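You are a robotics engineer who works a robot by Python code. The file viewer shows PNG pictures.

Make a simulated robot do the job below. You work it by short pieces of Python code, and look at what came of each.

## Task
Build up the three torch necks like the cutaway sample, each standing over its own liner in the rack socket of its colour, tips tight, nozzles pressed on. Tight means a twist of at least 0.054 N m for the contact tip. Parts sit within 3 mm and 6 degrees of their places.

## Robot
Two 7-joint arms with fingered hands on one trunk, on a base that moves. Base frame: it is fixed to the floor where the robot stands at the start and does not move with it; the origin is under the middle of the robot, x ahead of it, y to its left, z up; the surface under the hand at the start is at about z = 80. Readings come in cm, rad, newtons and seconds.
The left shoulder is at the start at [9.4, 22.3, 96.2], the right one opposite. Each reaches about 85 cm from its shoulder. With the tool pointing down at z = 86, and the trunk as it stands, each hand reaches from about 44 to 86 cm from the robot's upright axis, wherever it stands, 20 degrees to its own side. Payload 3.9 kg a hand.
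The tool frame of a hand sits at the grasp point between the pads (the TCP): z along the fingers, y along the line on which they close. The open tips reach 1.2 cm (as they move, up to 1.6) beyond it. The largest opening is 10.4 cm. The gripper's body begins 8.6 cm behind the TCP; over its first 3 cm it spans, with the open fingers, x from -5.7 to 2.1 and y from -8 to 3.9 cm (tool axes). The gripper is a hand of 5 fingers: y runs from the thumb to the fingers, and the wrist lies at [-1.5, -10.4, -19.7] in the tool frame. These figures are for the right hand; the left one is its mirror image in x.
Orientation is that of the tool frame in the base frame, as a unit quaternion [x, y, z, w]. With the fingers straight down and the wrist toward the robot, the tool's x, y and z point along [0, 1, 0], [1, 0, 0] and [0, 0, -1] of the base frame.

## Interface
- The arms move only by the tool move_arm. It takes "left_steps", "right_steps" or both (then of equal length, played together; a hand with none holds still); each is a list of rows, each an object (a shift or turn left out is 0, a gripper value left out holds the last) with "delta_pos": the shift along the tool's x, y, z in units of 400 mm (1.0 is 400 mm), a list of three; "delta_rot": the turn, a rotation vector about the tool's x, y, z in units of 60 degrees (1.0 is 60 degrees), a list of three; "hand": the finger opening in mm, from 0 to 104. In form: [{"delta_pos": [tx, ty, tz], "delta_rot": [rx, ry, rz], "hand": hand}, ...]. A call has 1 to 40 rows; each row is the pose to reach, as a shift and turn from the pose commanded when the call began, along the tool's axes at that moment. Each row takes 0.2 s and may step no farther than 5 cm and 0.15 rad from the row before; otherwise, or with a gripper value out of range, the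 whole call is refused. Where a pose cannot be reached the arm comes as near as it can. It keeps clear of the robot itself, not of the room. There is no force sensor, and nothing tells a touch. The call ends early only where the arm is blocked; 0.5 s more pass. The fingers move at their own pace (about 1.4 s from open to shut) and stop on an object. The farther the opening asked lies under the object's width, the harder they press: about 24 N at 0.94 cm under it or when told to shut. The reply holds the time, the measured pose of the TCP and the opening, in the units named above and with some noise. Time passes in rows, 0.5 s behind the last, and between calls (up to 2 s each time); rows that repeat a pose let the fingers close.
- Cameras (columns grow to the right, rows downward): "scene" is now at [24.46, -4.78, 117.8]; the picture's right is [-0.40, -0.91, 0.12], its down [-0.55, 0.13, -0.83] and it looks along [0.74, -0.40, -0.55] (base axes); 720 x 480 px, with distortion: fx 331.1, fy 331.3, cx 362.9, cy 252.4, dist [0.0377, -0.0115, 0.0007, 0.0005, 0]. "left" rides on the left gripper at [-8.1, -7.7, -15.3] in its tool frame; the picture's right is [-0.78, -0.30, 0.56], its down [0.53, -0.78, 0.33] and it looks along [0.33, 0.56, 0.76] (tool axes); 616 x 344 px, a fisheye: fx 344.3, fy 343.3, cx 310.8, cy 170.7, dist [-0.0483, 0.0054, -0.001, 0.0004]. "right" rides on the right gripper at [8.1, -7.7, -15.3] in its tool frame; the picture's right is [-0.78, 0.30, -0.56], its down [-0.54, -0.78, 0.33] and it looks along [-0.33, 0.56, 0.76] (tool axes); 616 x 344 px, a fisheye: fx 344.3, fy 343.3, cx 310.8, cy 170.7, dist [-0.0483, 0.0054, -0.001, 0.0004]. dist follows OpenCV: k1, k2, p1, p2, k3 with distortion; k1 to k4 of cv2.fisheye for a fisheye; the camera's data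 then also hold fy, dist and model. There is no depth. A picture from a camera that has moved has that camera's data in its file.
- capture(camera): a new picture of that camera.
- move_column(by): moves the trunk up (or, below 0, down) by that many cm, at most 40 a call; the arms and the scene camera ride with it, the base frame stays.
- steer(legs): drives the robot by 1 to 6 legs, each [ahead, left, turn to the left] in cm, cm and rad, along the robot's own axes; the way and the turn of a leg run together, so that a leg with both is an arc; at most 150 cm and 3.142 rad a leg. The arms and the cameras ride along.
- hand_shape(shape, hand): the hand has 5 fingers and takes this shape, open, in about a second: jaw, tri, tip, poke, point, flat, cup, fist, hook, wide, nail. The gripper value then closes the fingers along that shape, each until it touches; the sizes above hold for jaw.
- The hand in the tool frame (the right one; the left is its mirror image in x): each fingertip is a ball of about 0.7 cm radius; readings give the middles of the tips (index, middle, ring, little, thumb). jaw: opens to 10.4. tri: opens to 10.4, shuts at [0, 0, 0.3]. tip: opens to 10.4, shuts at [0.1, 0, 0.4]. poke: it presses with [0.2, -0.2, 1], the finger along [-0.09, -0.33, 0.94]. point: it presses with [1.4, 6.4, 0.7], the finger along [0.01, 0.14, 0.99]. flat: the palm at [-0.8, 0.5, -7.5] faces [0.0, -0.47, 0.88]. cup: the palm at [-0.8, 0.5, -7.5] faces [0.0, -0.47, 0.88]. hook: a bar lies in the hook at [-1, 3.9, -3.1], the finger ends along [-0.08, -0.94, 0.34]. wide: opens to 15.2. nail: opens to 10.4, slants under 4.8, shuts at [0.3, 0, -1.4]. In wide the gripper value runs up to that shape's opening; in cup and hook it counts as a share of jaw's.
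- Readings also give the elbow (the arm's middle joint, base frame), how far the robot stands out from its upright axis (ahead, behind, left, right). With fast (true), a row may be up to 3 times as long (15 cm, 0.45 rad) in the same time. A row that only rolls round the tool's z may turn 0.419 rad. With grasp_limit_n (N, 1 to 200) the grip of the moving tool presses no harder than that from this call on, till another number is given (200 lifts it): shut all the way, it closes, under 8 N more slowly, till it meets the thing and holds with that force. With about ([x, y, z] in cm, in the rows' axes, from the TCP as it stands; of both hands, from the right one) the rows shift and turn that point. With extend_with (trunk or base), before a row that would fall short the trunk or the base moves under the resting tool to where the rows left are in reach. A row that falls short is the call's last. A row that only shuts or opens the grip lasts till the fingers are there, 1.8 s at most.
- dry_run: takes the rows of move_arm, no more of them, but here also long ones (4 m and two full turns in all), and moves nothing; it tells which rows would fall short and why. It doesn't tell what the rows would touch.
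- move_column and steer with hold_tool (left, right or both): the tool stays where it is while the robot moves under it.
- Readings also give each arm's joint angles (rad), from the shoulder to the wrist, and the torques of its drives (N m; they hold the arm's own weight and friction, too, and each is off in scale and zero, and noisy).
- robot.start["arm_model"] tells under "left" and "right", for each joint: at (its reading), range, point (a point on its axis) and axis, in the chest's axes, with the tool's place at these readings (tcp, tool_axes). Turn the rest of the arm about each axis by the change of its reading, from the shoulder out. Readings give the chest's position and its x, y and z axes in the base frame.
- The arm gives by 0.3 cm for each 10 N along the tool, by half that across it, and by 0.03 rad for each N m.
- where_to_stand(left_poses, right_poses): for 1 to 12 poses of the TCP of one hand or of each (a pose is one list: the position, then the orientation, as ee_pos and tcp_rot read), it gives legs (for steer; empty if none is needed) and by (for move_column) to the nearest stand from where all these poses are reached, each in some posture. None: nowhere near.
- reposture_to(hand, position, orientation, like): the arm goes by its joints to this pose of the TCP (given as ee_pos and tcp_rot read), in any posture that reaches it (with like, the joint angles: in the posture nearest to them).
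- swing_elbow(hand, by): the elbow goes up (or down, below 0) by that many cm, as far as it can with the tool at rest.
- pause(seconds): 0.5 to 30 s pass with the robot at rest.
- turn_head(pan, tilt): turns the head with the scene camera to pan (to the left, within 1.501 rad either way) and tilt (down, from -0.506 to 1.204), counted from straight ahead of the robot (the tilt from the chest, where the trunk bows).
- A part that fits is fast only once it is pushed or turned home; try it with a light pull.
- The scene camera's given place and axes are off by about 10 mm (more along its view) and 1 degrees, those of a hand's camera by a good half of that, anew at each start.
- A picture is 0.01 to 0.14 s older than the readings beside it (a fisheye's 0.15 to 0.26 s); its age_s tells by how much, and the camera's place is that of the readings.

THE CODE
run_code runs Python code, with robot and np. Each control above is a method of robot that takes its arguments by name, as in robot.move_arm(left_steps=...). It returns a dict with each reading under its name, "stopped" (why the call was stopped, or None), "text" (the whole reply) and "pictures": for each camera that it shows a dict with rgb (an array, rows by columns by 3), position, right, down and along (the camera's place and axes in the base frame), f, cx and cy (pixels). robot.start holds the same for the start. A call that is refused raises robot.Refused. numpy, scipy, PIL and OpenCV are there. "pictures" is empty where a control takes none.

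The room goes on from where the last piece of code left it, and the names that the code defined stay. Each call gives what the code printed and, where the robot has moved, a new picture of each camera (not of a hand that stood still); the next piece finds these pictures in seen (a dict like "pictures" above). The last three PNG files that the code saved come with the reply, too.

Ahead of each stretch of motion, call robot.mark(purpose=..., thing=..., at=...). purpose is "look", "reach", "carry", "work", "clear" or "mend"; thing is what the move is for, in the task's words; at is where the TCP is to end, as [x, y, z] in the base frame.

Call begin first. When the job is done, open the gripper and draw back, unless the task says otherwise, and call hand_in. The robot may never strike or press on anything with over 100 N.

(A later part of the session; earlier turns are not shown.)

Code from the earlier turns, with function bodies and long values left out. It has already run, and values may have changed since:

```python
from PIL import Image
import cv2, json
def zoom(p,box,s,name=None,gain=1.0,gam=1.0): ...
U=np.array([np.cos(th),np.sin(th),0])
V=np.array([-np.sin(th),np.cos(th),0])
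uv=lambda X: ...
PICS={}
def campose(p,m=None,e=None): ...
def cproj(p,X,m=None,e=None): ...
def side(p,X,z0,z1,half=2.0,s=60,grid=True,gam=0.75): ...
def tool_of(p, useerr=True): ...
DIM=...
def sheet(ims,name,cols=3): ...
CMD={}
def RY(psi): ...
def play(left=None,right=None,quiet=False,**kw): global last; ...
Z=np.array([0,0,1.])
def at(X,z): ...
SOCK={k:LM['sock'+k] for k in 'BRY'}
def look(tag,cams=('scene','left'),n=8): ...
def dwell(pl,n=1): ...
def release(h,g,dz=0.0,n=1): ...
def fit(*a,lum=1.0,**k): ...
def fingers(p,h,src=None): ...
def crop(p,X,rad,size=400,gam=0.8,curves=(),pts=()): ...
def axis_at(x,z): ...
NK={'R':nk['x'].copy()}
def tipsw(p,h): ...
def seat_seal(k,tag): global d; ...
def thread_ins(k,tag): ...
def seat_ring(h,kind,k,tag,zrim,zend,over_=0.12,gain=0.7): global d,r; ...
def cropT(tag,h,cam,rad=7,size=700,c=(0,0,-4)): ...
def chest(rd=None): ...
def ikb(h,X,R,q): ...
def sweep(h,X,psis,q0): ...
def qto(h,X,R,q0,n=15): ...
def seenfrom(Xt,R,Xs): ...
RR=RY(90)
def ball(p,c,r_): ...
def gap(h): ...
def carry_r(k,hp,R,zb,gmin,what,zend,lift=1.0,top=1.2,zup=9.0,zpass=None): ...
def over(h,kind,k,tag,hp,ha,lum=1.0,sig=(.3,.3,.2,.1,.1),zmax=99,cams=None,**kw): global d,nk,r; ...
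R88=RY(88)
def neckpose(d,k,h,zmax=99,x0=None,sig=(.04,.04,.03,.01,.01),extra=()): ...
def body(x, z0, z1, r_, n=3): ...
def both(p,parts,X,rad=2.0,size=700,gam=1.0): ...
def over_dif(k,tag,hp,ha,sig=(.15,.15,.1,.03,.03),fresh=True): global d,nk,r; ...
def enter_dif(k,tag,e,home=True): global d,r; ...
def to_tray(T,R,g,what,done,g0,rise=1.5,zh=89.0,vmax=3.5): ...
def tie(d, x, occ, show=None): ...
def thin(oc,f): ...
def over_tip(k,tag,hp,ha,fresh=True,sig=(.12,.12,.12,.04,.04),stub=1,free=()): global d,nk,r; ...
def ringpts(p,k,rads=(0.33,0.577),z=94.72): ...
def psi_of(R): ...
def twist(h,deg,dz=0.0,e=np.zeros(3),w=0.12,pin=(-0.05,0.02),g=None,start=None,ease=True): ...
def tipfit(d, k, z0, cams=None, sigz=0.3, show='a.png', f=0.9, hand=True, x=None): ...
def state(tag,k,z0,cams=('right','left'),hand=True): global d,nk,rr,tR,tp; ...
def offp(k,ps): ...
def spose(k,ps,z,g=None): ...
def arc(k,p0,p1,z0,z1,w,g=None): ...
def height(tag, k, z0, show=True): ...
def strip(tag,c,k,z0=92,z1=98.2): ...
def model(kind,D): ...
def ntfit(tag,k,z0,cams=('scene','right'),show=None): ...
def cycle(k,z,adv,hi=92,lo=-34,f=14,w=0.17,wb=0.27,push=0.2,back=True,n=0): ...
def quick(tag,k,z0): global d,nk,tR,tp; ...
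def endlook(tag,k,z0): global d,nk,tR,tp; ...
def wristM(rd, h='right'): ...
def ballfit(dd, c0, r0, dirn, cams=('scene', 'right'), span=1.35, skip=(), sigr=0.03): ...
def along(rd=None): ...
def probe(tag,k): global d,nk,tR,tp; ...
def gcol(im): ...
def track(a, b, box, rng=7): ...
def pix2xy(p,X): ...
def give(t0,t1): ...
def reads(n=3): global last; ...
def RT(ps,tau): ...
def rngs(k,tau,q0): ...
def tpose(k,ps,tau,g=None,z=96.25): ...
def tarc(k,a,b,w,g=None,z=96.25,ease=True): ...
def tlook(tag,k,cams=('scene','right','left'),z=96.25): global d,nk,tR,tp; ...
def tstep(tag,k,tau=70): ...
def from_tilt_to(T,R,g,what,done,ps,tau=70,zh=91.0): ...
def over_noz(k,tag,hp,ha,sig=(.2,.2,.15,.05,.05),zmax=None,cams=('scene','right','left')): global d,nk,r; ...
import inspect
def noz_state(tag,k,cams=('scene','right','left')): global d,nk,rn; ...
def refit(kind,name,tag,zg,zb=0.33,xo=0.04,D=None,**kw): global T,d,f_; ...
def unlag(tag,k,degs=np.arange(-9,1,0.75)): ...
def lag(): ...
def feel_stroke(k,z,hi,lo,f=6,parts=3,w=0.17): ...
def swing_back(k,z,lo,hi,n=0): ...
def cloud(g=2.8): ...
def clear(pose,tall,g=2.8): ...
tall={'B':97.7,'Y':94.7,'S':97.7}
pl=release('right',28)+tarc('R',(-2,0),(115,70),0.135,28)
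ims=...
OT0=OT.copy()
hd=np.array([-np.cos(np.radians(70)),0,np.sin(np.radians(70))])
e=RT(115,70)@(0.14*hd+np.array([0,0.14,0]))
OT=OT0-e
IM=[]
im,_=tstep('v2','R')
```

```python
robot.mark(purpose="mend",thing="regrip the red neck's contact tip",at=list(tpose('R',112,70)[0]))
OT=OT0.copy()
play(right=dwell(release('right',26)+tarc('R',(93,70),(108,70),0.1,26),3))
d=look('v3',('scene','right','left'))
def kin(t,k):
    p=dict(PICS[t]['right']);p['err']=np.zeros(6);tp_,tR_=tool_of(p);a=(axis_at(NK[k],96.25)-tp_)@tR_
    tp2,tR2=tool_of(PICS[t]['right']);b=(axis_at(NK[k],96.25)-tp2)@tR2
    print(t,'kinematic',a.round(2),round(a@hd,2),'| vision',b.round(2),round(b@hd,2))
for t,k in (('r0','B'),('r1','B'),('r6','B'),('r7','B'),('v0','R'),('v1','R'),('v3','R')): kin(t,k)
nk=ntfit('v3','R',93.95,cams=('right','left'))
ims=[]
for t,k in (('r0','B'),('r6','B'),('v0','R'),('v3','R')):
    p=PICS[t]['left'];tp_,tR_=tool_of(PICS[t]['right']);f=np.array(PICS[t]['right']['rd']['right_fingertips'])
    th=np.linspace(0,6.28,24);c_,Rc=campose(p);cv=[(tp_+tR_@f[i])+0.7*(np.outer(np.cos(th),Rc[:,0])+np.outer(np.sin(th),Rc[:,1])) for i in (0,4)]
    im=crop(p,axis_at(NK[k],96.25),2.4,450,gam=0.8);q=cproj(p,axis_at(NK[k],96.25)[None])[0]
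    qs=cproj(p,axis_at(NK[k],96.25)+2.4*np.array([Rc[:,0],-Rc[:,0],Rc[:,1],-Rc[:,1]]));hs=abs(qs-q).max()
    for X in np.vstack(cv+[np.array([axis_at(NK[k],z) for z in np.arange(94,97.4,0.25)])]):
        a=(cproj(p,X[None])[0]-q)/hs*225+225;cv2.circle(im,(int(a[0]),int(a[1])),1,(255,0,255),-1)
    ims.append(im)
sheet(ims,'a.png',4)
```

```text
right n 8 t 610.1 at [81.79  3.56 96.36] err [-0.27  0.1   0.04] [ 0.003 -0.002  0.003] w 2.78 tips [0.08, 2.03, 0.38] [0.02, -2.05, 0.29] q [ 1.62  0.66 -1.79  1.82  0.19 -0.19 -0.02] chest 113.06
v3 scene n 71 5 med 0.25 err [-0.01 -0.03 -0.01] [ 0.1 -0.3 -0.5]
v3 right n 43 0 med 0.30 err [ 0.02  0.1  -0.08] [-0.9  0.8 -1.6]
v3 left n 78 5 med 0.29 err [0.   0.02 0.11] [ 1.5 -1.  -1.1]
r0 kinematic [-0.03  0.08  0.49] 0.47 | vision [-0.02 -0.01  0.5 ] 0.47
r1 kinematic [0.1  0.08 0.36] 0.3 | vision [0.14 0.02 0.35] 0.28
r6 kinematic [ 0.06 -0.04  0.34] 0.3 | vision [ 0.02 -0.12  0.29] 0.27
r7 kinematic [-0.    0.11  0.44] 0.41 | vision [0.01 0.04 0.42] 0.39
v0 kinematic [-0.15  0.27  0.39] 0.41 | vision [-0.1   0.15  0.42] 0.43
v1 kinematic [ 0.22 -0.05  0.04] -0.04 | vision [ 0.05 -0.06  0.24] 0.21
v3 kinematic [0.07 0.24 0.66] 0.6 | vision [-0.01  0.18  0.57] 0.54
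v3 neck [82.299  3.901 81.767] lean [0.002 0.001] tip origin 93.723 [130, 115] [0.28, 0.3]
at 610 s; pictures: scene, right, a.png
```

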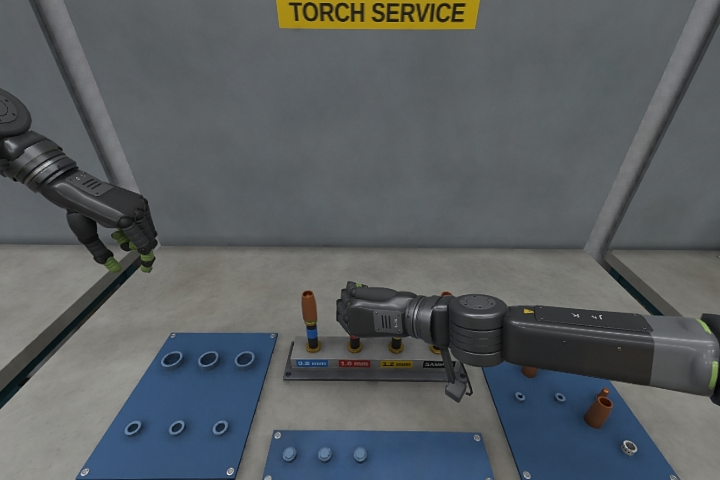

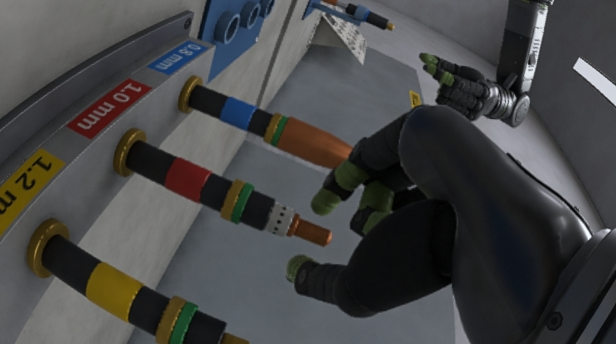

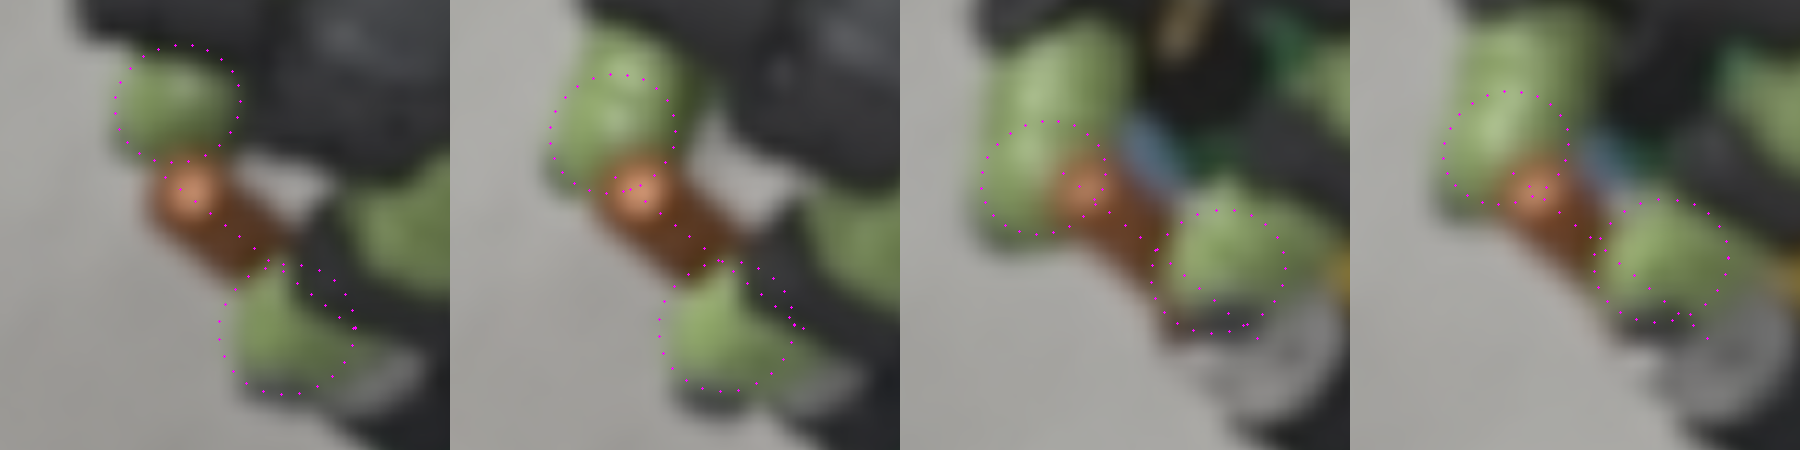

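```python
e=RT(108,70)@(0.2*hd+np.array([0,0.24,0]));OT=OT0-e;print(uv(OT))
play(right=dwell([tpose('R',108,70,20)],2))
d=look('v4',('right','left'));kin('v4','R');nk=ntfit('v4','R',93.95,cams=('right','left'))
sheet([crop(d[c],axis_at(NK['R'],95.8),2.6,460,gam=0.8) for c in d],'a.png',2)
```

```text
Traceback (most recent call last):
  File "code242", line 1, in <module>
    e=RT(108,70)@(0.2*hd+np.array([0,0.24,0]));OT=OT0-e;print(uv(OT))
                                                              ~~^^^^
  File "code7", line 3, in <lambda>
    uv=lambda X:np.array([X@U,X@V,X[2]])
                ~~~~~~~~^^^^^^^^^^^^^^^^
ValueError: setting an array element with a sequence. The requested array has an inhomogeneous shape after 1 dimensions. The detected shape was (3,) + inhomogeneous part.
at 610 s; pictures: none, as the robot has not moved
```

```python
print(U,V,Z,OT,OT0,e,hd)
```

```text
[ 0.916 -0.402  0.   ] [0.402 0.916 0.   ] [0. 0. 1.] [[-0.073  0.106  0.12 ]
 [ 0.009  0.086  0.12 ]
 [ 0.094  0.088  0.12 ]
 [ 0.176  0.113  0.12 ]
 [ 0.247  0.16   0.12 ]
 [ 0.303  0.223  0.12 ]
 [ 0.34   0.3    0.12 ]
 [ 0.355  0.384  0.12 ]
 [ 0.347  0.468  0.12 ]
 [ 0.316  0.548  0.12 ]
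 [ 0.265  0.616  0.12 ]
 [ 0.198  0.668  0.12 ]
 [ 0.119  0.699  0.12 ]
 [ 0.034  0.708  0.12 ]
 [-0.05   0.695  0.12 ]
 [-0.127  0.659  0.12 ]
 [-0.191  0.603  0.12 ]
 [-0.238  0.532  0.12 ]
 [-0.265  0.452  0.12 ]
 [-0.268  0.367  0.12 ]
 [-0.249  0.284  0.12 ]
 [-0.208  0.209  0.12 ]
 [-0.148  0.149  0.12 ]
 [-0.074  0.106  0.12 ]] [0.043 0.396 0.12 ] [[ 0.116  0.29   0.   ]
 [ 0.034  0.311  0.   ]
 [-0.051  0.308  0.   ]
 [-0.133  0.283  0.   ]
 [-0.204  0.237  0.   ]
 [-0.26   0.173  0.   ]
 [-0.297  0.096  0.   ]
 [-0.312  0.013  0.   ]
 [-0.304 -0.072  0.   ]
 [-0.273 -0.151  0.   ]
 [-0.222 -0.22   0.   ]
 [-0.155 -0.271  0.   ]
 [-0.076 -0.303  0.   ]
 [ 0.009 -0.312  0.   ]
 [ 0.092 -0.298  0.   ]
 [ 0.17  -0.262  0.   ]
 [ 0.234 -0.207  0.   ]
 [ 0.281 -0.136  0.   ]
 [ 0.307 -0.055  0.   ]
 [ 0.311  0.03   0.   ]
 [ 0.292  0.112  0.   ]
 [ 0.25   0.187  0.   ]
 [ 0.191  0.247  0.   ]
 [ 0.117  0.29   0.   ]] [-0.342  0.     0.94 ]
at 610 s; pictures: none, as the robot has not moved
```

```python
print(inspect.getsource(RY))
th=float(np.arctan2(U[1],U[0]));OT=OT0.copy()
print(th,abs(RY(88)-R88).max(),abs(RY(90)-RR).max(),uv(tpose('R',108,70)[0]-CMD['right'][0]),abs(tpose('R',108,70)[1]-CMD['right'][1]).max())
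# which globals do my helpers read?
import types
names=set()
def walk(co):
    for n in co.co_names: names.add(n)
    for c_ in co.co_consts:
        if isinstance(c_,types.CodeType): walk(c_)
for k_,v_ in list(globals().items()):
    if isinstance(v_,types.FunctionType) and v_.__code__.co_filename.startswith('code'): walk(v_.__code__)
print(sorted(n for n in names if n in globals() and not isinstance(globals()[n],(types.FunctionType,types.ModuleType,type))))
```

```text
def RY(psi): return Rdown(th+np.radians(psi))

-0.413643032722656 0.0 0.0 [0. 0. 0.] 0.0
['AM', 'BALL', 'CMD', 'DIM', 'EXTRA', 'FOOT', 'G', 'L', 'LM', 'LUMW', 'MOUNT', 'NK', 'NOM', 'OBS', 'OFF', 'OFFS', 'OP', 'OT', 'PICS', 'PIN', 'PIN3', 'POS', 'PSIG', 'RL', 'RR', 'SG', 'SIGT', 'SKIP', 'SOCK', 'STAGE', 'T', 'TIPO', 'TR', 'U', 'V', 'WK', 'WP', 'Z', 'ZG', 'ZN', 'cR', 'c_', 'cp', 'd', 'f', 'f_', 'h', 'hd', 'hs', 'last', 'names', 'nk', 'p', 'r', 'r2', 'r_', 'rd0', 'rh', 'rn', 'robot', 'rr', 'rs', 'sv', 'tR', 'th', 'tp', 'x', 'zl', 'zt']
at 610 s; pictures: none, as the robot has not moved
```

```python
e=RT(108,70)@(0.2*hd+np.array([0,0.24,0]));OT=OT0-e;print(uv(OT))
play(right=dwell([tpose('R',108,70,20)],2))
d=look('v4',('right','left'));kin('v4','R');nk=ntfit('v4','R',93.95,cams=('right','left'))
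sheet([crop(d[c],axis_at(NK['R'],95.8),2.6,460,gam=0.8) for c in d],'a.png',2)
```

```text
[-0.236  0.09   0.12 ]
right n 3 t 611.2 at [81.92  3.98 96.43] err [-0.25  0.23  0.11] [ 0.003 -0.002  0.003] w 1.96 tips [0.14, 1.42, 0.26] [-0.01, -1.5, 0.19] q [ 1.62  0.65 -1.79  1.82  0.19 -0.2  -0.01] chest 113.06
v4 right n 42 0 med 0.49 err [-0.03  0.03  0.05] [-0.4  0.1  0.3]
v4 left n 78 5 med 0.30 err [0.01 0.01 0.11] [ 1.4 -0.9 -0.9]
v4 kinematic [-0.01 -0.05  0.3 ] 0.29 | vision [ 0.02 -0.1   0.34] 0.31
v4 neck [82.334  3.938 81.75 ] lean [-0.005 -0.003] tip origin 94.055 [127, 95] [0.19, 0.31]
at 611 s; pictures: scene, right, a.png
```

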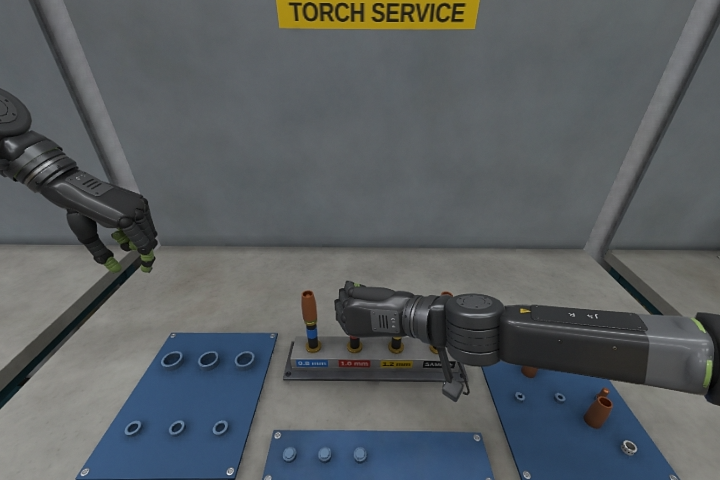

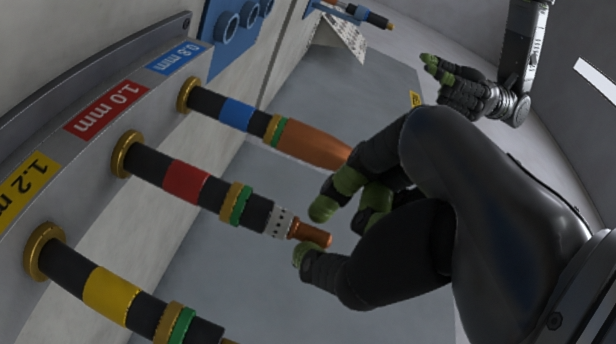

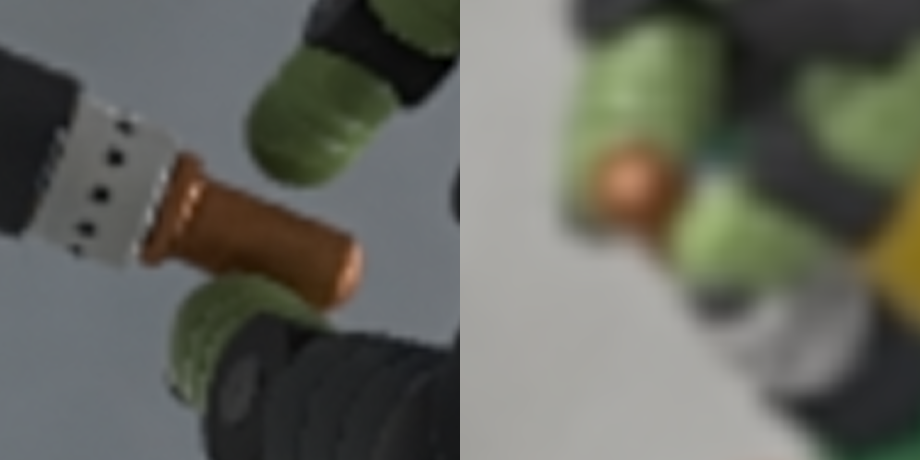

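```python
robot.mark(purpose="work",thing="tighten the red neck's contact tip",at=list(tpose('R',58,70)[0]))
play(right=[tpose('R',108,70,0)],grasp_limit_n=10)
IM=[];im,_=tstep('v5','R');IM.append(im);kin('v5','R')
IM.append(cv2.resize(zoom(PICS['r7']['right'],(262,190,352,280),5,gam=0.8),(450,450)));IM.append(crop(d['left'],axis_at(NK['R'],95.8),2.6,450,gam=0.8));sheet(IM,'a.png',3)
```

```text
right n 1 t 612.7 at [81.94  3.99 96.43] err [-0.23  0.24  0.11] [ 0.003 -0.002  0.003] w 0.59 tips [0.06, 0.91, 0.45] [0.03, -1.03, 0.26] q [ 1.62  0.65 -1.79  1.82  0.19 -0.2  -0.01] chest 113.06
v5 right n 41 0 med 0.38 err [-0.03  0.11  0.05] [-0.1  0.   0.8]
v5 left n 78 5 med 0.29 err [0.01 0.01 0.11] [ 1.6 -0.9 -1. ]
v5 neck [82.362  3.905 81.798] lean [-0.02   0.012] tip origin 94.038 [111, 91] [0.2, 0.31]
off [-0.185  0.265  0.065] tip in hand [0.095 0.036 0.138] tips [0.06, 0.91, 0.45] [0.03, -1.03, 0.26] M [-0.367 -1.282  1.041]
   along the lag line: index 0.40 thumb 0.23 tip 0.10 gap 1.94 psi 108 along 0.309 lean [-0.02   0.012]
v5 kinematic [-0.02 -0.04  0.29] 0.28 | vision [ 0.03 -0.17  0.3 ] 0.27
at 613 s; pictures: scene, right, a.png
```

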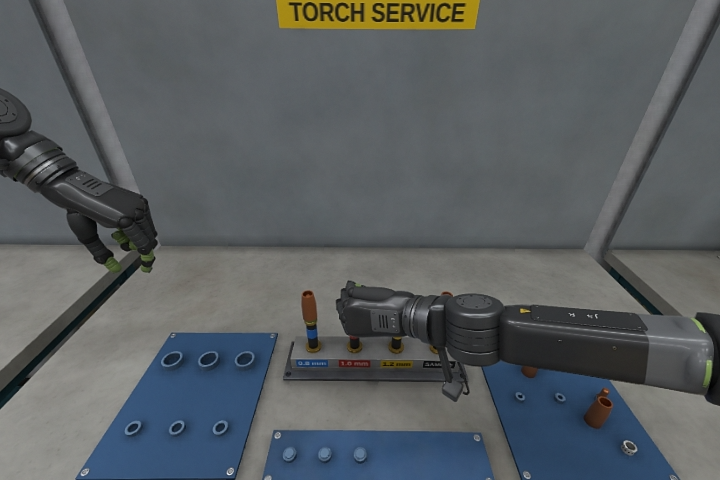

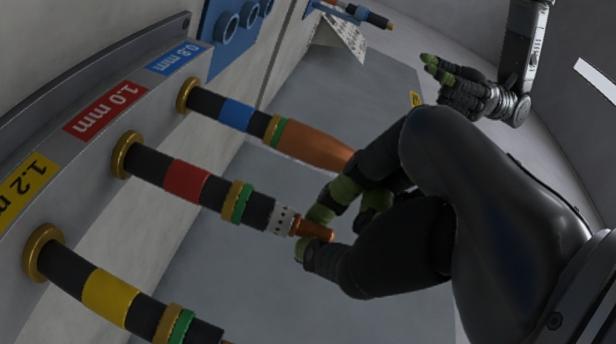

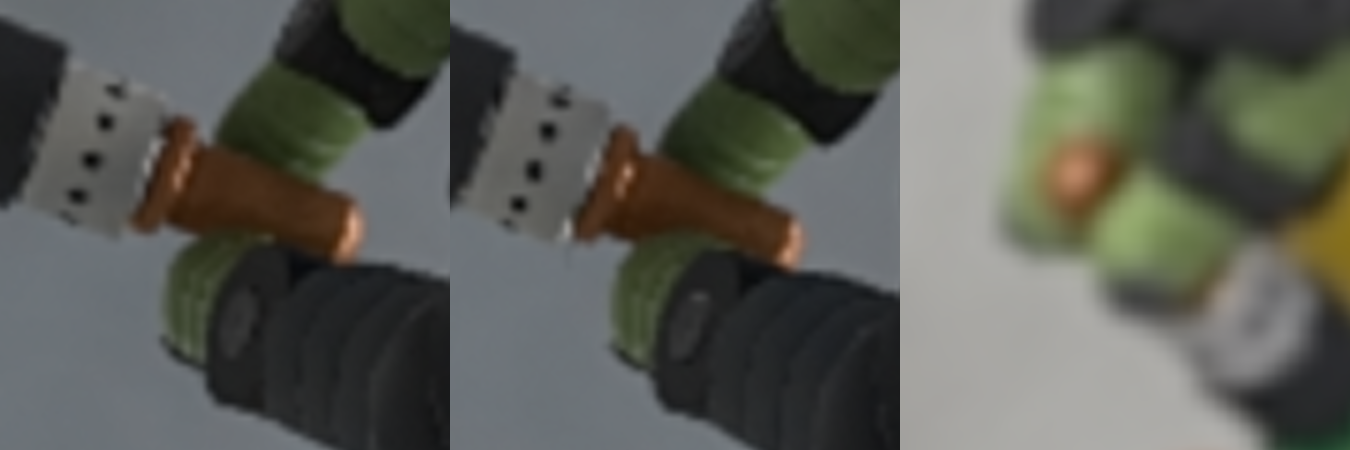

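```python
robot.mark(purpose="mend",thing="centre the pinch on the red contact tip",at=list(tpose('R',108,70)[0]))
OT=OT+RT(108,70)@(0.13*hd+np.array([0,0.06,0]))
play(right=release('right',17)+dwell([tpose('R',108,70)],2))
d=look('v6',('right','left'));kin('v6','R');nk=ntfit('v6','R',93.95,cams=('right','left'))
IM=[crop(d[c],axis_at(NK['R'],95.8),2.6,450,gam=0.8) for c in d];sheet(IM,'a.png',3)
```

```text
right n 4 t 614.8 at [81.92  3.87 96.48] err [-0.14  0.22  0.16] [ 0.003 -0.002  0.003] w 1.78 tips [-0.01, 1.63, 0.37] [0.03, -1.54, 0.25] q [ 1.62  0.65 -1.79  1.82  0.19 -0.2  -0.01] chest 113.06
v6 right n 47 0 med 0.48 err [-0.1   0.1   0.01] [ 0.   0.4 -0.1]
v6 left n 78 5 med 0.28 err [0.01 0.02 0.11] [ 1.5 -1.  -1.2]
v6 kinematic [0.09 0.01 0.43] 0.38 | vision [ 0.07 -0.11  0.5 ] 0.44
v6 neck [82.318  3.945 81.756] lean [-0.003 -0.002] tip origin 94.074 [129, 93] [0.26, 0.33]
at 615 s; pictures: scene, right, a.png
```

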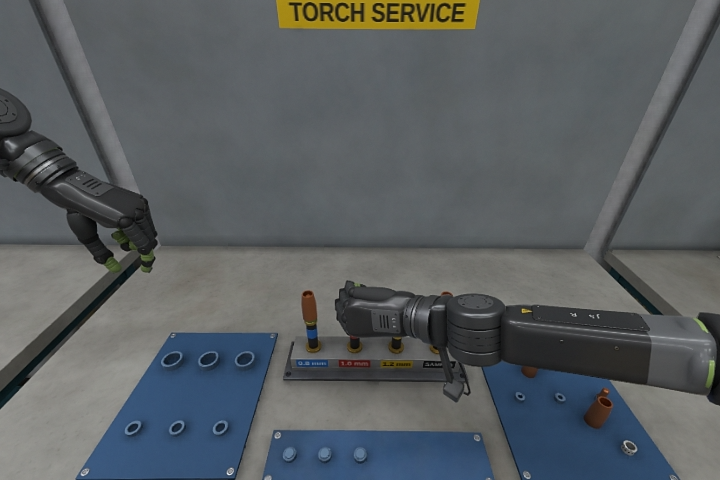

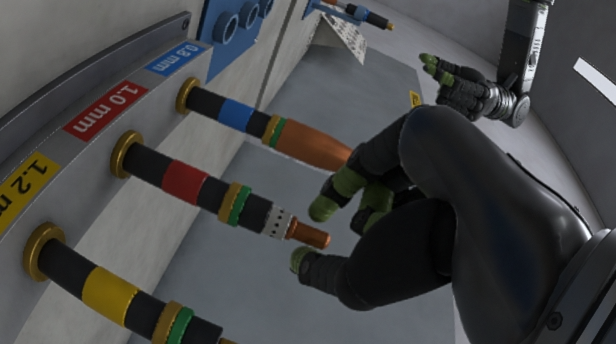

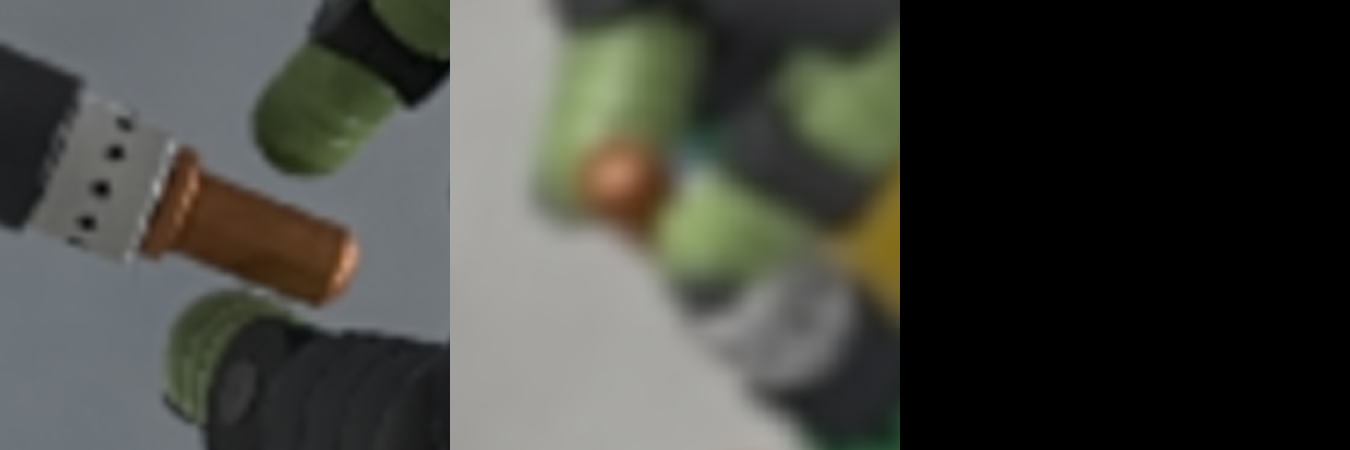

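```python
robot.mark(purpose="work",thing="tighten the red neck's contact tip",at=list(tpose('R',58,70)[0]))
play(right=[tpose('R',108,70,0)],grasp_limit_n=10)
IM=[];im,_=tstep('v7','R');IM.append(im);kin('v7','R')
IM.append(cv2.resize(zoom(PICS['r7']['right'],(262,190,352,280),5,gam=0.8),(450,450)));IM.append(crop(d['left'],axis_at(NK['R'],95.8),2.6,450,gam=0.8));sheet(IM,'a.png',3)
```

```text
right n 1 t 616.3 at [81.92  3.87 96.48] err [-0.14  0.22  0.16] [ 0.003 -0.002  0.003] w 0.75 tips [0.09, 1.0, 0.36] [0.01, -0.96, 0.29] q [ 1.62  0.65 -1.79  1.82  0.19 -0.2  -0.01] chest 113.06
v7 right n 49 0 med 0.47 err [-0.09  0.1  -0.  ] [0.1 0.4 0. ]
v7 left n 78 5 med 0.29 err [0.01 0.02 0.11] [ 1.5 -1.  -1. ]
v7 neck [82.322  3.923 81.778] lean [-0.008  0.008] tip origin 94.057 [107, 91] [0.26, 0.31]
off [-0.212  0.263  0.146] tip in hand [0.074 0.008 0.432] tips [0.09, 1.0, 0.36] [0.01, -0.96, 0.29] M [-0.327 -1.289  1.008]
   along the lag line: index 0.31 thumb 0.27 tip 0.38 gap 1.96 psi 108 along 0.280 lean [-0.008  0.008]
v7 kinematic [0.08 0.01 0.43] 0.38 | vision [ 0.06 -0.12  0.48] 0.43
at 616 s; pictures: scene, right, a.png
```

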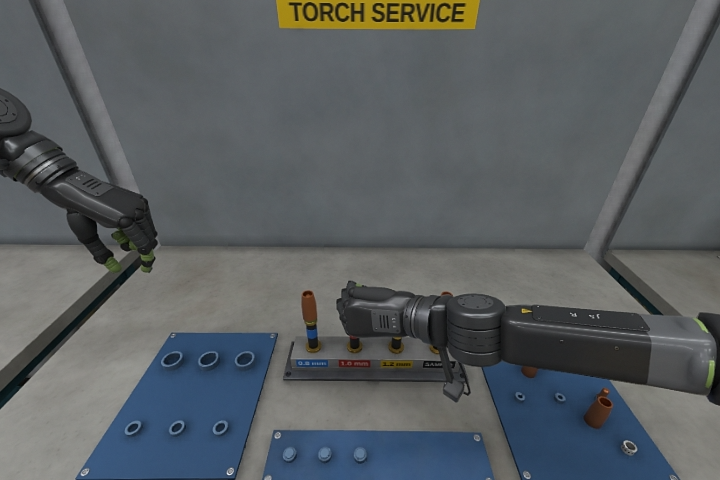

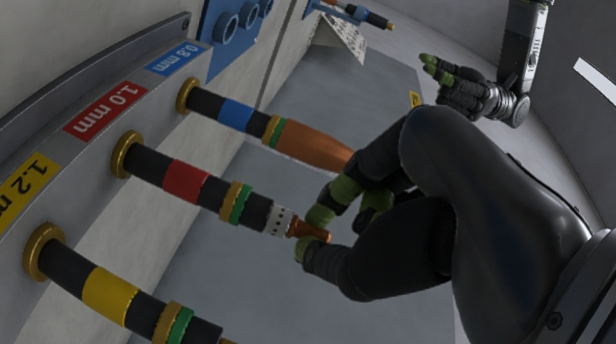

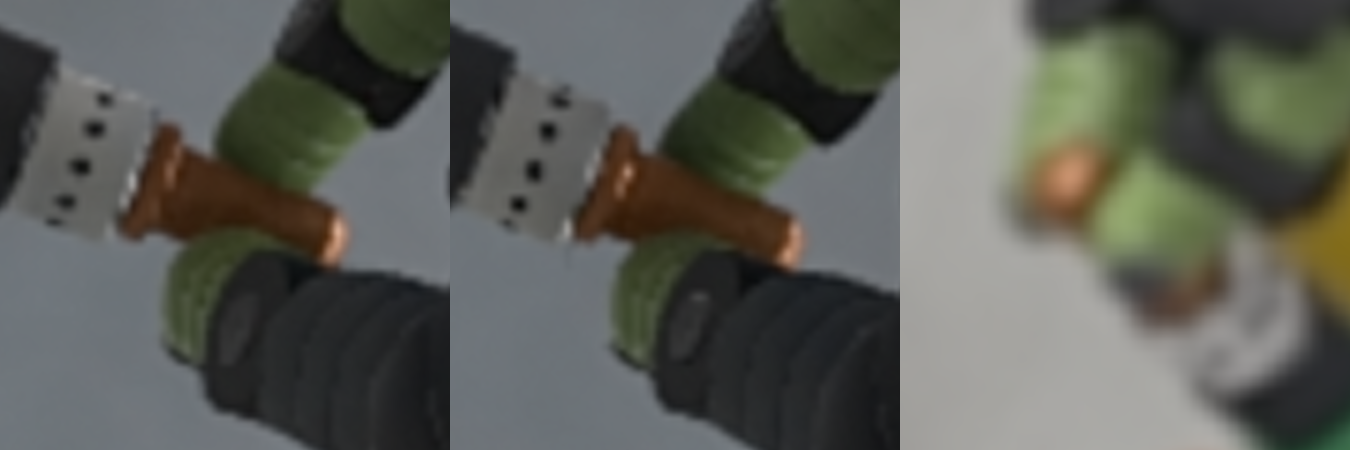

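```python
play(right=dwell([tpose('R',108,70,0)]+tarc('R',(108,70),(88,70),0.09),2),grasp_limit_n=22)
IM=[];im,_=tstep('v8','R');IM.append(im);kin('v8','R')
IM.append(cv2.resize(zoom(PICS['r8']['right'],(262,190,352,280),5,gam=0.8),(450,450)));IM.append(crop(d['left'],axis_at(NK['R'],95.8),2.6,450,gam=0.8));sheet(IM,'a.png',3)
```

```text
right n 8 t 618.4 at [81.79  4.19 96.5 ] err [-0.26  0.4   0.18] [ 0.002 -0.005  0.001] w 0.35 tips [0.2, 0.57, 0.33] [0.06, -0.43, 0.28] q [ 1.49  0.54 -1.65  1.93  0.1  -0.77  0.08] chest 113.09
v8 right n 36 0 med 0.45 err [-0.02  0.02 -0.03] [-0.7  2.   0.4]
v8 left n 74 5 med 0.28 err [0.02 0.05 0.09] [ 0.8 -0.8 -0.7]
v8 neck [82.398  3.98  81.83 ] lean [0.002 0.002] tip origin 93.340 [93, 95] [0.29, 0.38]
off [-0.351  0.37   0.092] tip in hand [-0.095 -0.12   0.741] tips [0.2, 0.57, 0.33] [0.06, -0.43, 0.28] M [ 0.1   -1.519  1.107]
   along the lag line: index 0.24 thumb 0.24 tip 0.73 gap 1.00 psi 88 along 0.289 lean [0.002 0.002]
v8 kinematic [ 0.02 -0.17  0.63] 0.59 | vision [-0.05 -0.2   0.62] 0.6
at 618 s; pictures: scene, right, a.png
```

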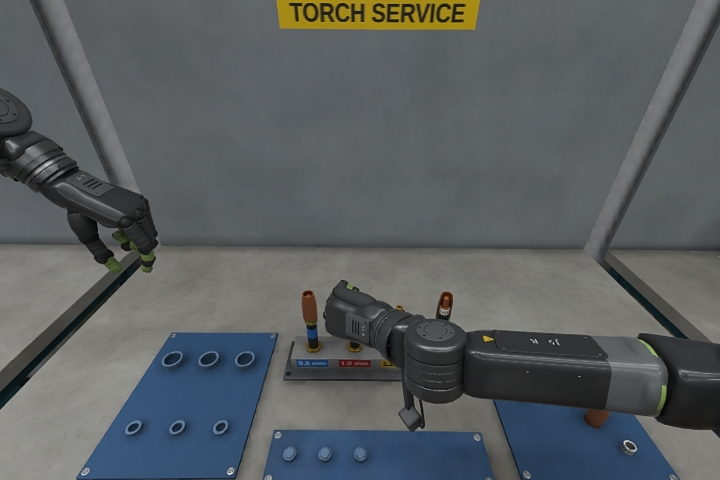

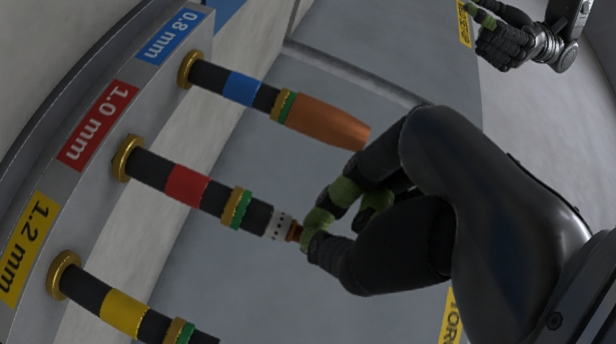

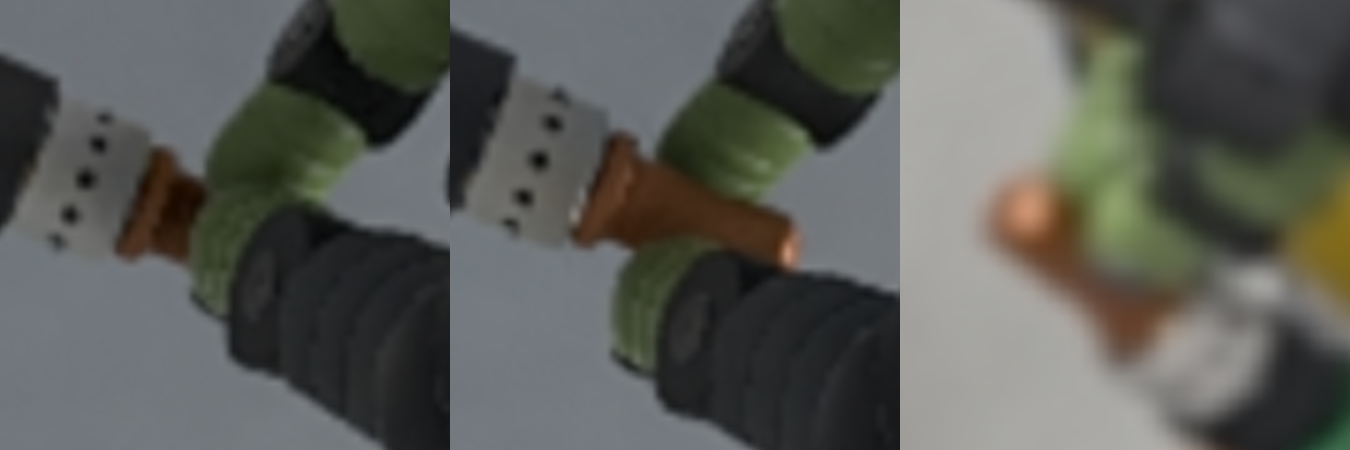

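```python
def greenedge(tag):
    im=PICS[tag]['right']['rgb'].astype(np.float32);return im
def track(t0,t1,box):
    # sub-pixel shift of a patch of the hand camera's picture (on the green-ness and the darkness)
    def feat(t):
        im=greenedge(t);s=im.sum(2)+30;g=(im[...,1]-0.5*(im[...,0]+im[...,2]))/s;return cv2.GaussianBlur(np.clip(g,0.0,0.08),(0,0),0.8).astype(np.float32)
    A=feat(t0)[box[1]:box[3],box[0]:box[2]];B=feat(t1)
    A=cv2.resize(A,None,fx=8,fy=8,interpolation=cv2.INTER_CUBIC);m=9
    B=cv2.resize(B[box[1]-m:box[3]+m,box[0]-m:box[2]+m],None,fx=8,fy=8,interpolation=cv2.INTER_CUBIC)
    R_=cv2.matchTemplate(B,A,cv2.TM_CCOEFF_NORMED);j,i=np.unravel_index(R_.argmax(),R_.shape);return (i/8-m,j/8-m,round(float(R_.max()),2))
bi=(302,200,340,221);bt=(290,232,308,266)
for t in ['r1','r2','r3','r4','r7','r8','r9','r10','r11','v1','v5','v7']:
    print(t,'psi %.0f'%psi_of(tool_of(PICS[t]['right'])[1]),'index',track('r7',t,bi),'thumb',track('r7',t,bt))
p=PICS['r7']['right'];tp_,tR_=tool_of(p)
for nm,b in (('index',[0.08,0.95,0.38]),('thumb',[0,-1.0,0.26])):
    X0=tp_+tR_@b;q0=cproj(p,X0[None])[0];print(nm,q0,'px/cm x',cproj(p,(X0+0.1*tR_[:,0])[None])[0]*10-q0*10,'y',cproj(p,(X0+0.1*tR_[:,1])[None])[0]*10-q0*10,'z',cproj(p,(X0+0.1*tR_[:,2])[None])[0]*10-q0*10)
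sheet([cv2.resize(zoom(PICS[t]['right'],(272,185,362,275),4,gam=0.8),(360,360)) for t in ['r1','r2','r3','r4','r5','r7','r8','r9','r10','r11']],'a.png',5)
print({PICS[t][c]['rd'].get(h_+'_shape') for t in PICS for c in PICS[t] for h_ in('left','right') if 'rd' in PICS[t][c]})
```

```text
r1 psi 95 index (np.float64(2.75), np.float64(-5.125), 0.99) thumb (np.float64(0.875), np.float64(-1.125), 1.0)
r2 psi 84 index (np.float64(2.125), np.float64(-3.375), 0.99) thumb (np.float64(0.75), np.float64(0.25), 1.0)
r3 psi 73 index (np.float64(2.0), np.float64(-2.375), 0.98) thumb (np.float64(0.875), np.float64(2.25), 1.0)
r4 psi 63 index (np.float64(1.5), np.float64(-3.75), 0.98) thumb (np.float64(0.125), np.float64(2.25), 1.0)
r7 psi 97 index (np.float64(0.0), np.float64(0.0), 1.0) thumb (np.float64(0.0), np.float64(0.0), 1.0)
r8 psi 75 index (np.float64(-0.125), np.float64(0.25), 0.99) thumb (np.float64(0.25), np.float64(1.0), 1.0)
r9 psi 64 index (np.float64(-0.5), np.float64(0.875), 0.99) thumb (np.float64(0.25), np.float64(2.125), 1.0)
r10 psi 56 index (np.float64(-0.875), np.float64(1.875), 0.99) thumb (np.float64(-0.25), np.float64(4.0), 0.99)
r11 psi 48 index (np.float64(-1.0), np.float64(1.75), 0.99) thumb (np.float64(-0.5), np.float64(3.625), 1.0)
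v1 psi 115 index (np.float64(0.125), np.float64(0.125), 0.97) thumb (np.float64(0.625), np.float64(-0.375), 0.99)
v5 psi 108 index (np.float64(1.625), np.float64(-3.25), 0.99) thumb (np.float64(0.375), np.float64(-0.625), 0.99)
v7 psi 108 index (np.float64(1.625), np.float64(-3.375), 0.99) thumb (np.float64(0.5), np.float64(-0.875), 1.0)
index [316.633 218.885] px/cm x [-13.617  -8.392] y [  4.99  -14.959] z [-10.194   3.805]
thumb [308.807 249.62 ] px/cm x [-14.466  -8.049] y [  5.428 -16.204] z [-10.361   2.606]
{'jaw', 'tip', 'tri'}
at 618 s; pictures: a.png
```

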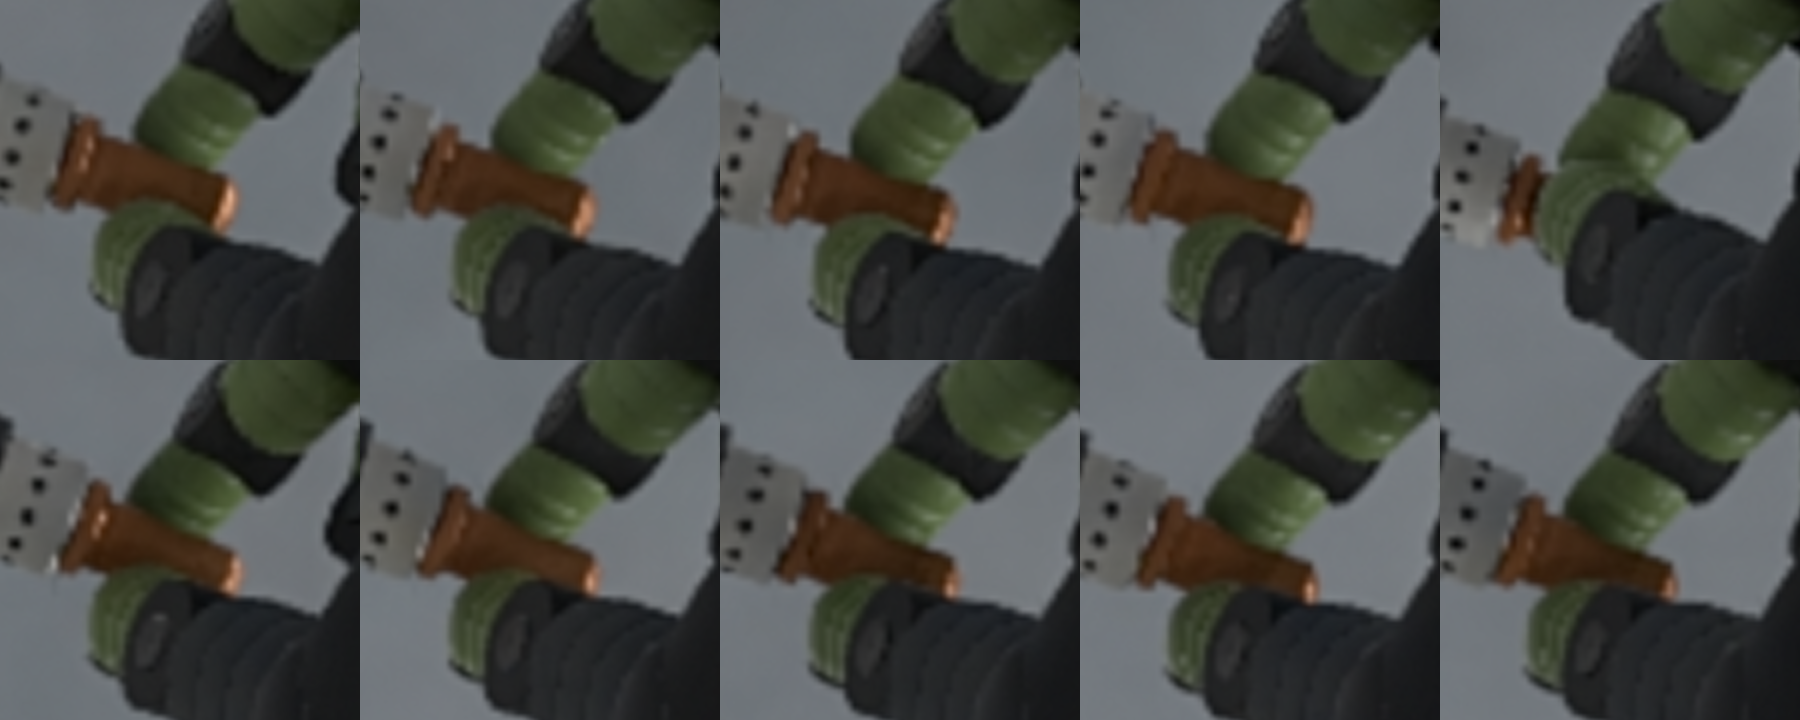

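```python
def tipim(t,k):
    # the tip's axis as the hand camera alone sees it: sideways place (cm, across the line of sight) at the height of the pinch, and depth from its size
    p=PICS[t]['right'];tp_,tR_=tool_of(p);oc=thin(fingers(p,'right'),0.92)
    best=None
    x0=np.r_[tp_+tR_@np.array([0.03,-0.06,0.36])-2.25*Z,0,0]
    f1=fit('tip',[p],x0,sig=(.25,.25,.2,.01,.01),occ=[oc],rngs=(4,3,2,1.5,1.2),zmin=1.15,D=dict(DIM['tip'],stub=0))
    c_,_=campose(p);X1=axis_at(f1['x'],(tp_+tR_@np.array([0.03,0,0.33]))[2]);q=cproj(p,X1[None])[0]
    return q,f1
res={}
for t,k in [(a,'B') for a in ('r1','r2','r3','r4','r7','r8','r9','r10','r11')]+[(a,'R') for a in('v1','v5','v7')]:
    q,f1=tipim(t,k);a=np.array(track('r7',t,bi)[:2],float);b=np.array(track('r7',t,bt)[:2],float)
    nrm=np.array([-0.36,0.933]);mid=0.5*(np.array([316.6,218.9])+a+np.array([308.8,249.6])+b)
    res[t]=f1['ims'][0];print(t,q.round(1),'offset from the middle of the fingertips %.2f px -> %.2f cm outward'%((q-mid)@nrm,(q-mid)@nrm/7.2),'gap px %.1f'%((b-a)@nrm),f1['n'],f1['med'])
sheet([cv2.resize(v_,(330,330)) for v_ in res.values()],'a.png',4)
```

```text
r1 [313.2 233. ] offset from the middle of the fingertips 2.18 px -> 0.30 cm outward gap px 4.4 [13] [0.23]
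r2 [312.7 234.7] offset from the middle of the fingertips 2.44 px -> 0.34 cm outward gap px 3.9 [13] [0.22]
r3 [312.1 236.5] offset from the middle of the fingertips 2.95 px -> 0.41 cm outward gap px 4.7 [12] [0.26]
r4 [312.2 236.3] offset from the middle of the fingertips 3.09 px -> 0.43 cm outward gap px 6.1 [13] [0.25]
r7 [312.6 234.9] offset from the middle of the fingertips 0.60 px -> 0.08 cm outward gap px 0.0 [7] [0.16]
r8 [312.1 235.3] offset from the middle of the fingertips 0.61 px -> 0.08 cm outward gap px 0.6 [6] [0.15]
r9 [311.4 236.1] offset from the middle of the fingertips 0.77 px -> 0.11 cm outward gap px 0.9 [7] [0.09]
r10 [311.5 237.9] offset from the middle of the fingertips 0.87 px -> 0.12 cm outward gap px 1.8 [7] [0.14]
r11 [310.6 236.8] offset from the middle of the fingertips 0.38 px -> 0.05 cm outward gap px 1.6 [5] [0.24]
v1 [313.6 232. ] offset from the middle of the fingertips -2.22 px -> -0.31 cm outward gap px -0.6 [5] [0.04]
v5 [314.3 231.7] offset from the middle of the fingertips -0.78 px -> -0.11 cm outward gap px 2.9 [6] [0.1]
v7 [312.6 234. ] offset from the middle of the fingertips 2.19 px -> 0.30 cm outward gap px 2.7 [8] [0.14]
at 618 s; pictures: a.png
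```

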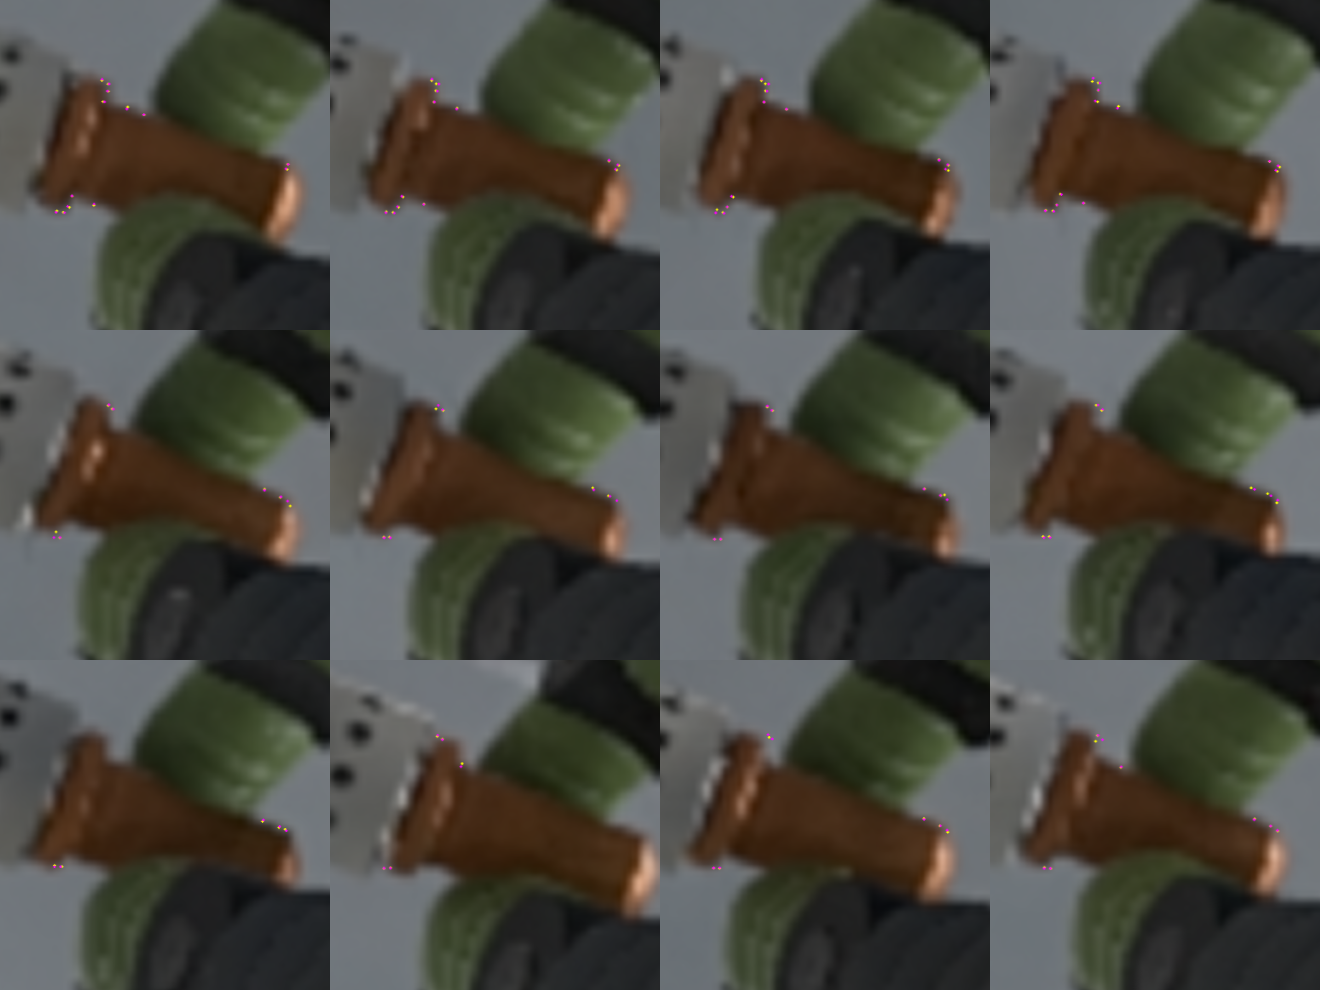

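```python
def centre(t,k):
    q,f1=tipim(t,k);a=np.array(track('r7',t,bi)[:2],float);b=np.array(track('r7',t,bt)[:2],float)
    nrm=np.array([-0.36,0.933]);mid=0.5*(np.array([316.6,218.9])+a+np.array([308.8,249.6])+b);D=(q-mid)@nrm/7.2
    print(t,'tip px',q.round(1),'D %.2f'%D,'index %.2f thumb %.2f gap %.1f px'%(a@nrm,b@nrm,(b-a)@nrm),f1['n'],f1['med']);return D,f1['ims'][0]
robot.mark(purpose="mend",thing="regrip the red neck's contact tip",at=list(tpose('R',110,70)[0]))
OT=OT-RT(108,70)@(0.05*hd+np.array([0,-0.06,0]))
play(right=dwell(release('right',20)+tarc('R',(88,70),(110,70),0.1,20),3))
d=look('v9',('right','left'));kin('v9','R');nk=ntfit('v9','R',93.95,cams=('right','left'))
for t,k in (('r6','B'),('v0','R'),('v3','R'),('v4','R'),('v6','R'),('v9','R')): print(t,tipim(t,k)[0].round(1))
IM=[crop(d[c],axis_at(NK['R'],95.8),2.6,450,gam=0.8) for c in d];sheet(IM,'a.png',3)
```

```text
right n 9 t 621.0 at [81.94  3.78 96.3 ] err [-0.2   0.18 -0.02] [-0.003 -0.    -0.001] w 1.99 tips [-0.01, 1.69, 0.34] [0.0, -1.79, 0.33] q [ 1.63  0.65 -1.81  1.8   0.23 -0.14 -0.06] chest 113.08
v9 right n 40 0 med 0.42 err [0.09 0.03 0.01] [-1.6  0.3 -0.3]
v9 left n 78 5 med 0.28 err [0.01 0.02 0.11] [ 1.5 -1.1 -0.9]
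v9 kinematic [-0.06  0.02  0.51] 0.5 | vision [-0.03  0.02  0.42] 0.4
v9 neck [82.326  3.939 81.761] lean [0.003 0.002] tip origin 93.723 [129, 107] [0.27, 0.32]
r6 [313. 236.]
v0 [314.  232.8]
v3 [313.4 233.1]
v4 [312.5 235.5]
v6 [312.2 236.3]
v9 [312.9 234.6]
at 621 s; pictures: scene, right, a.png
```

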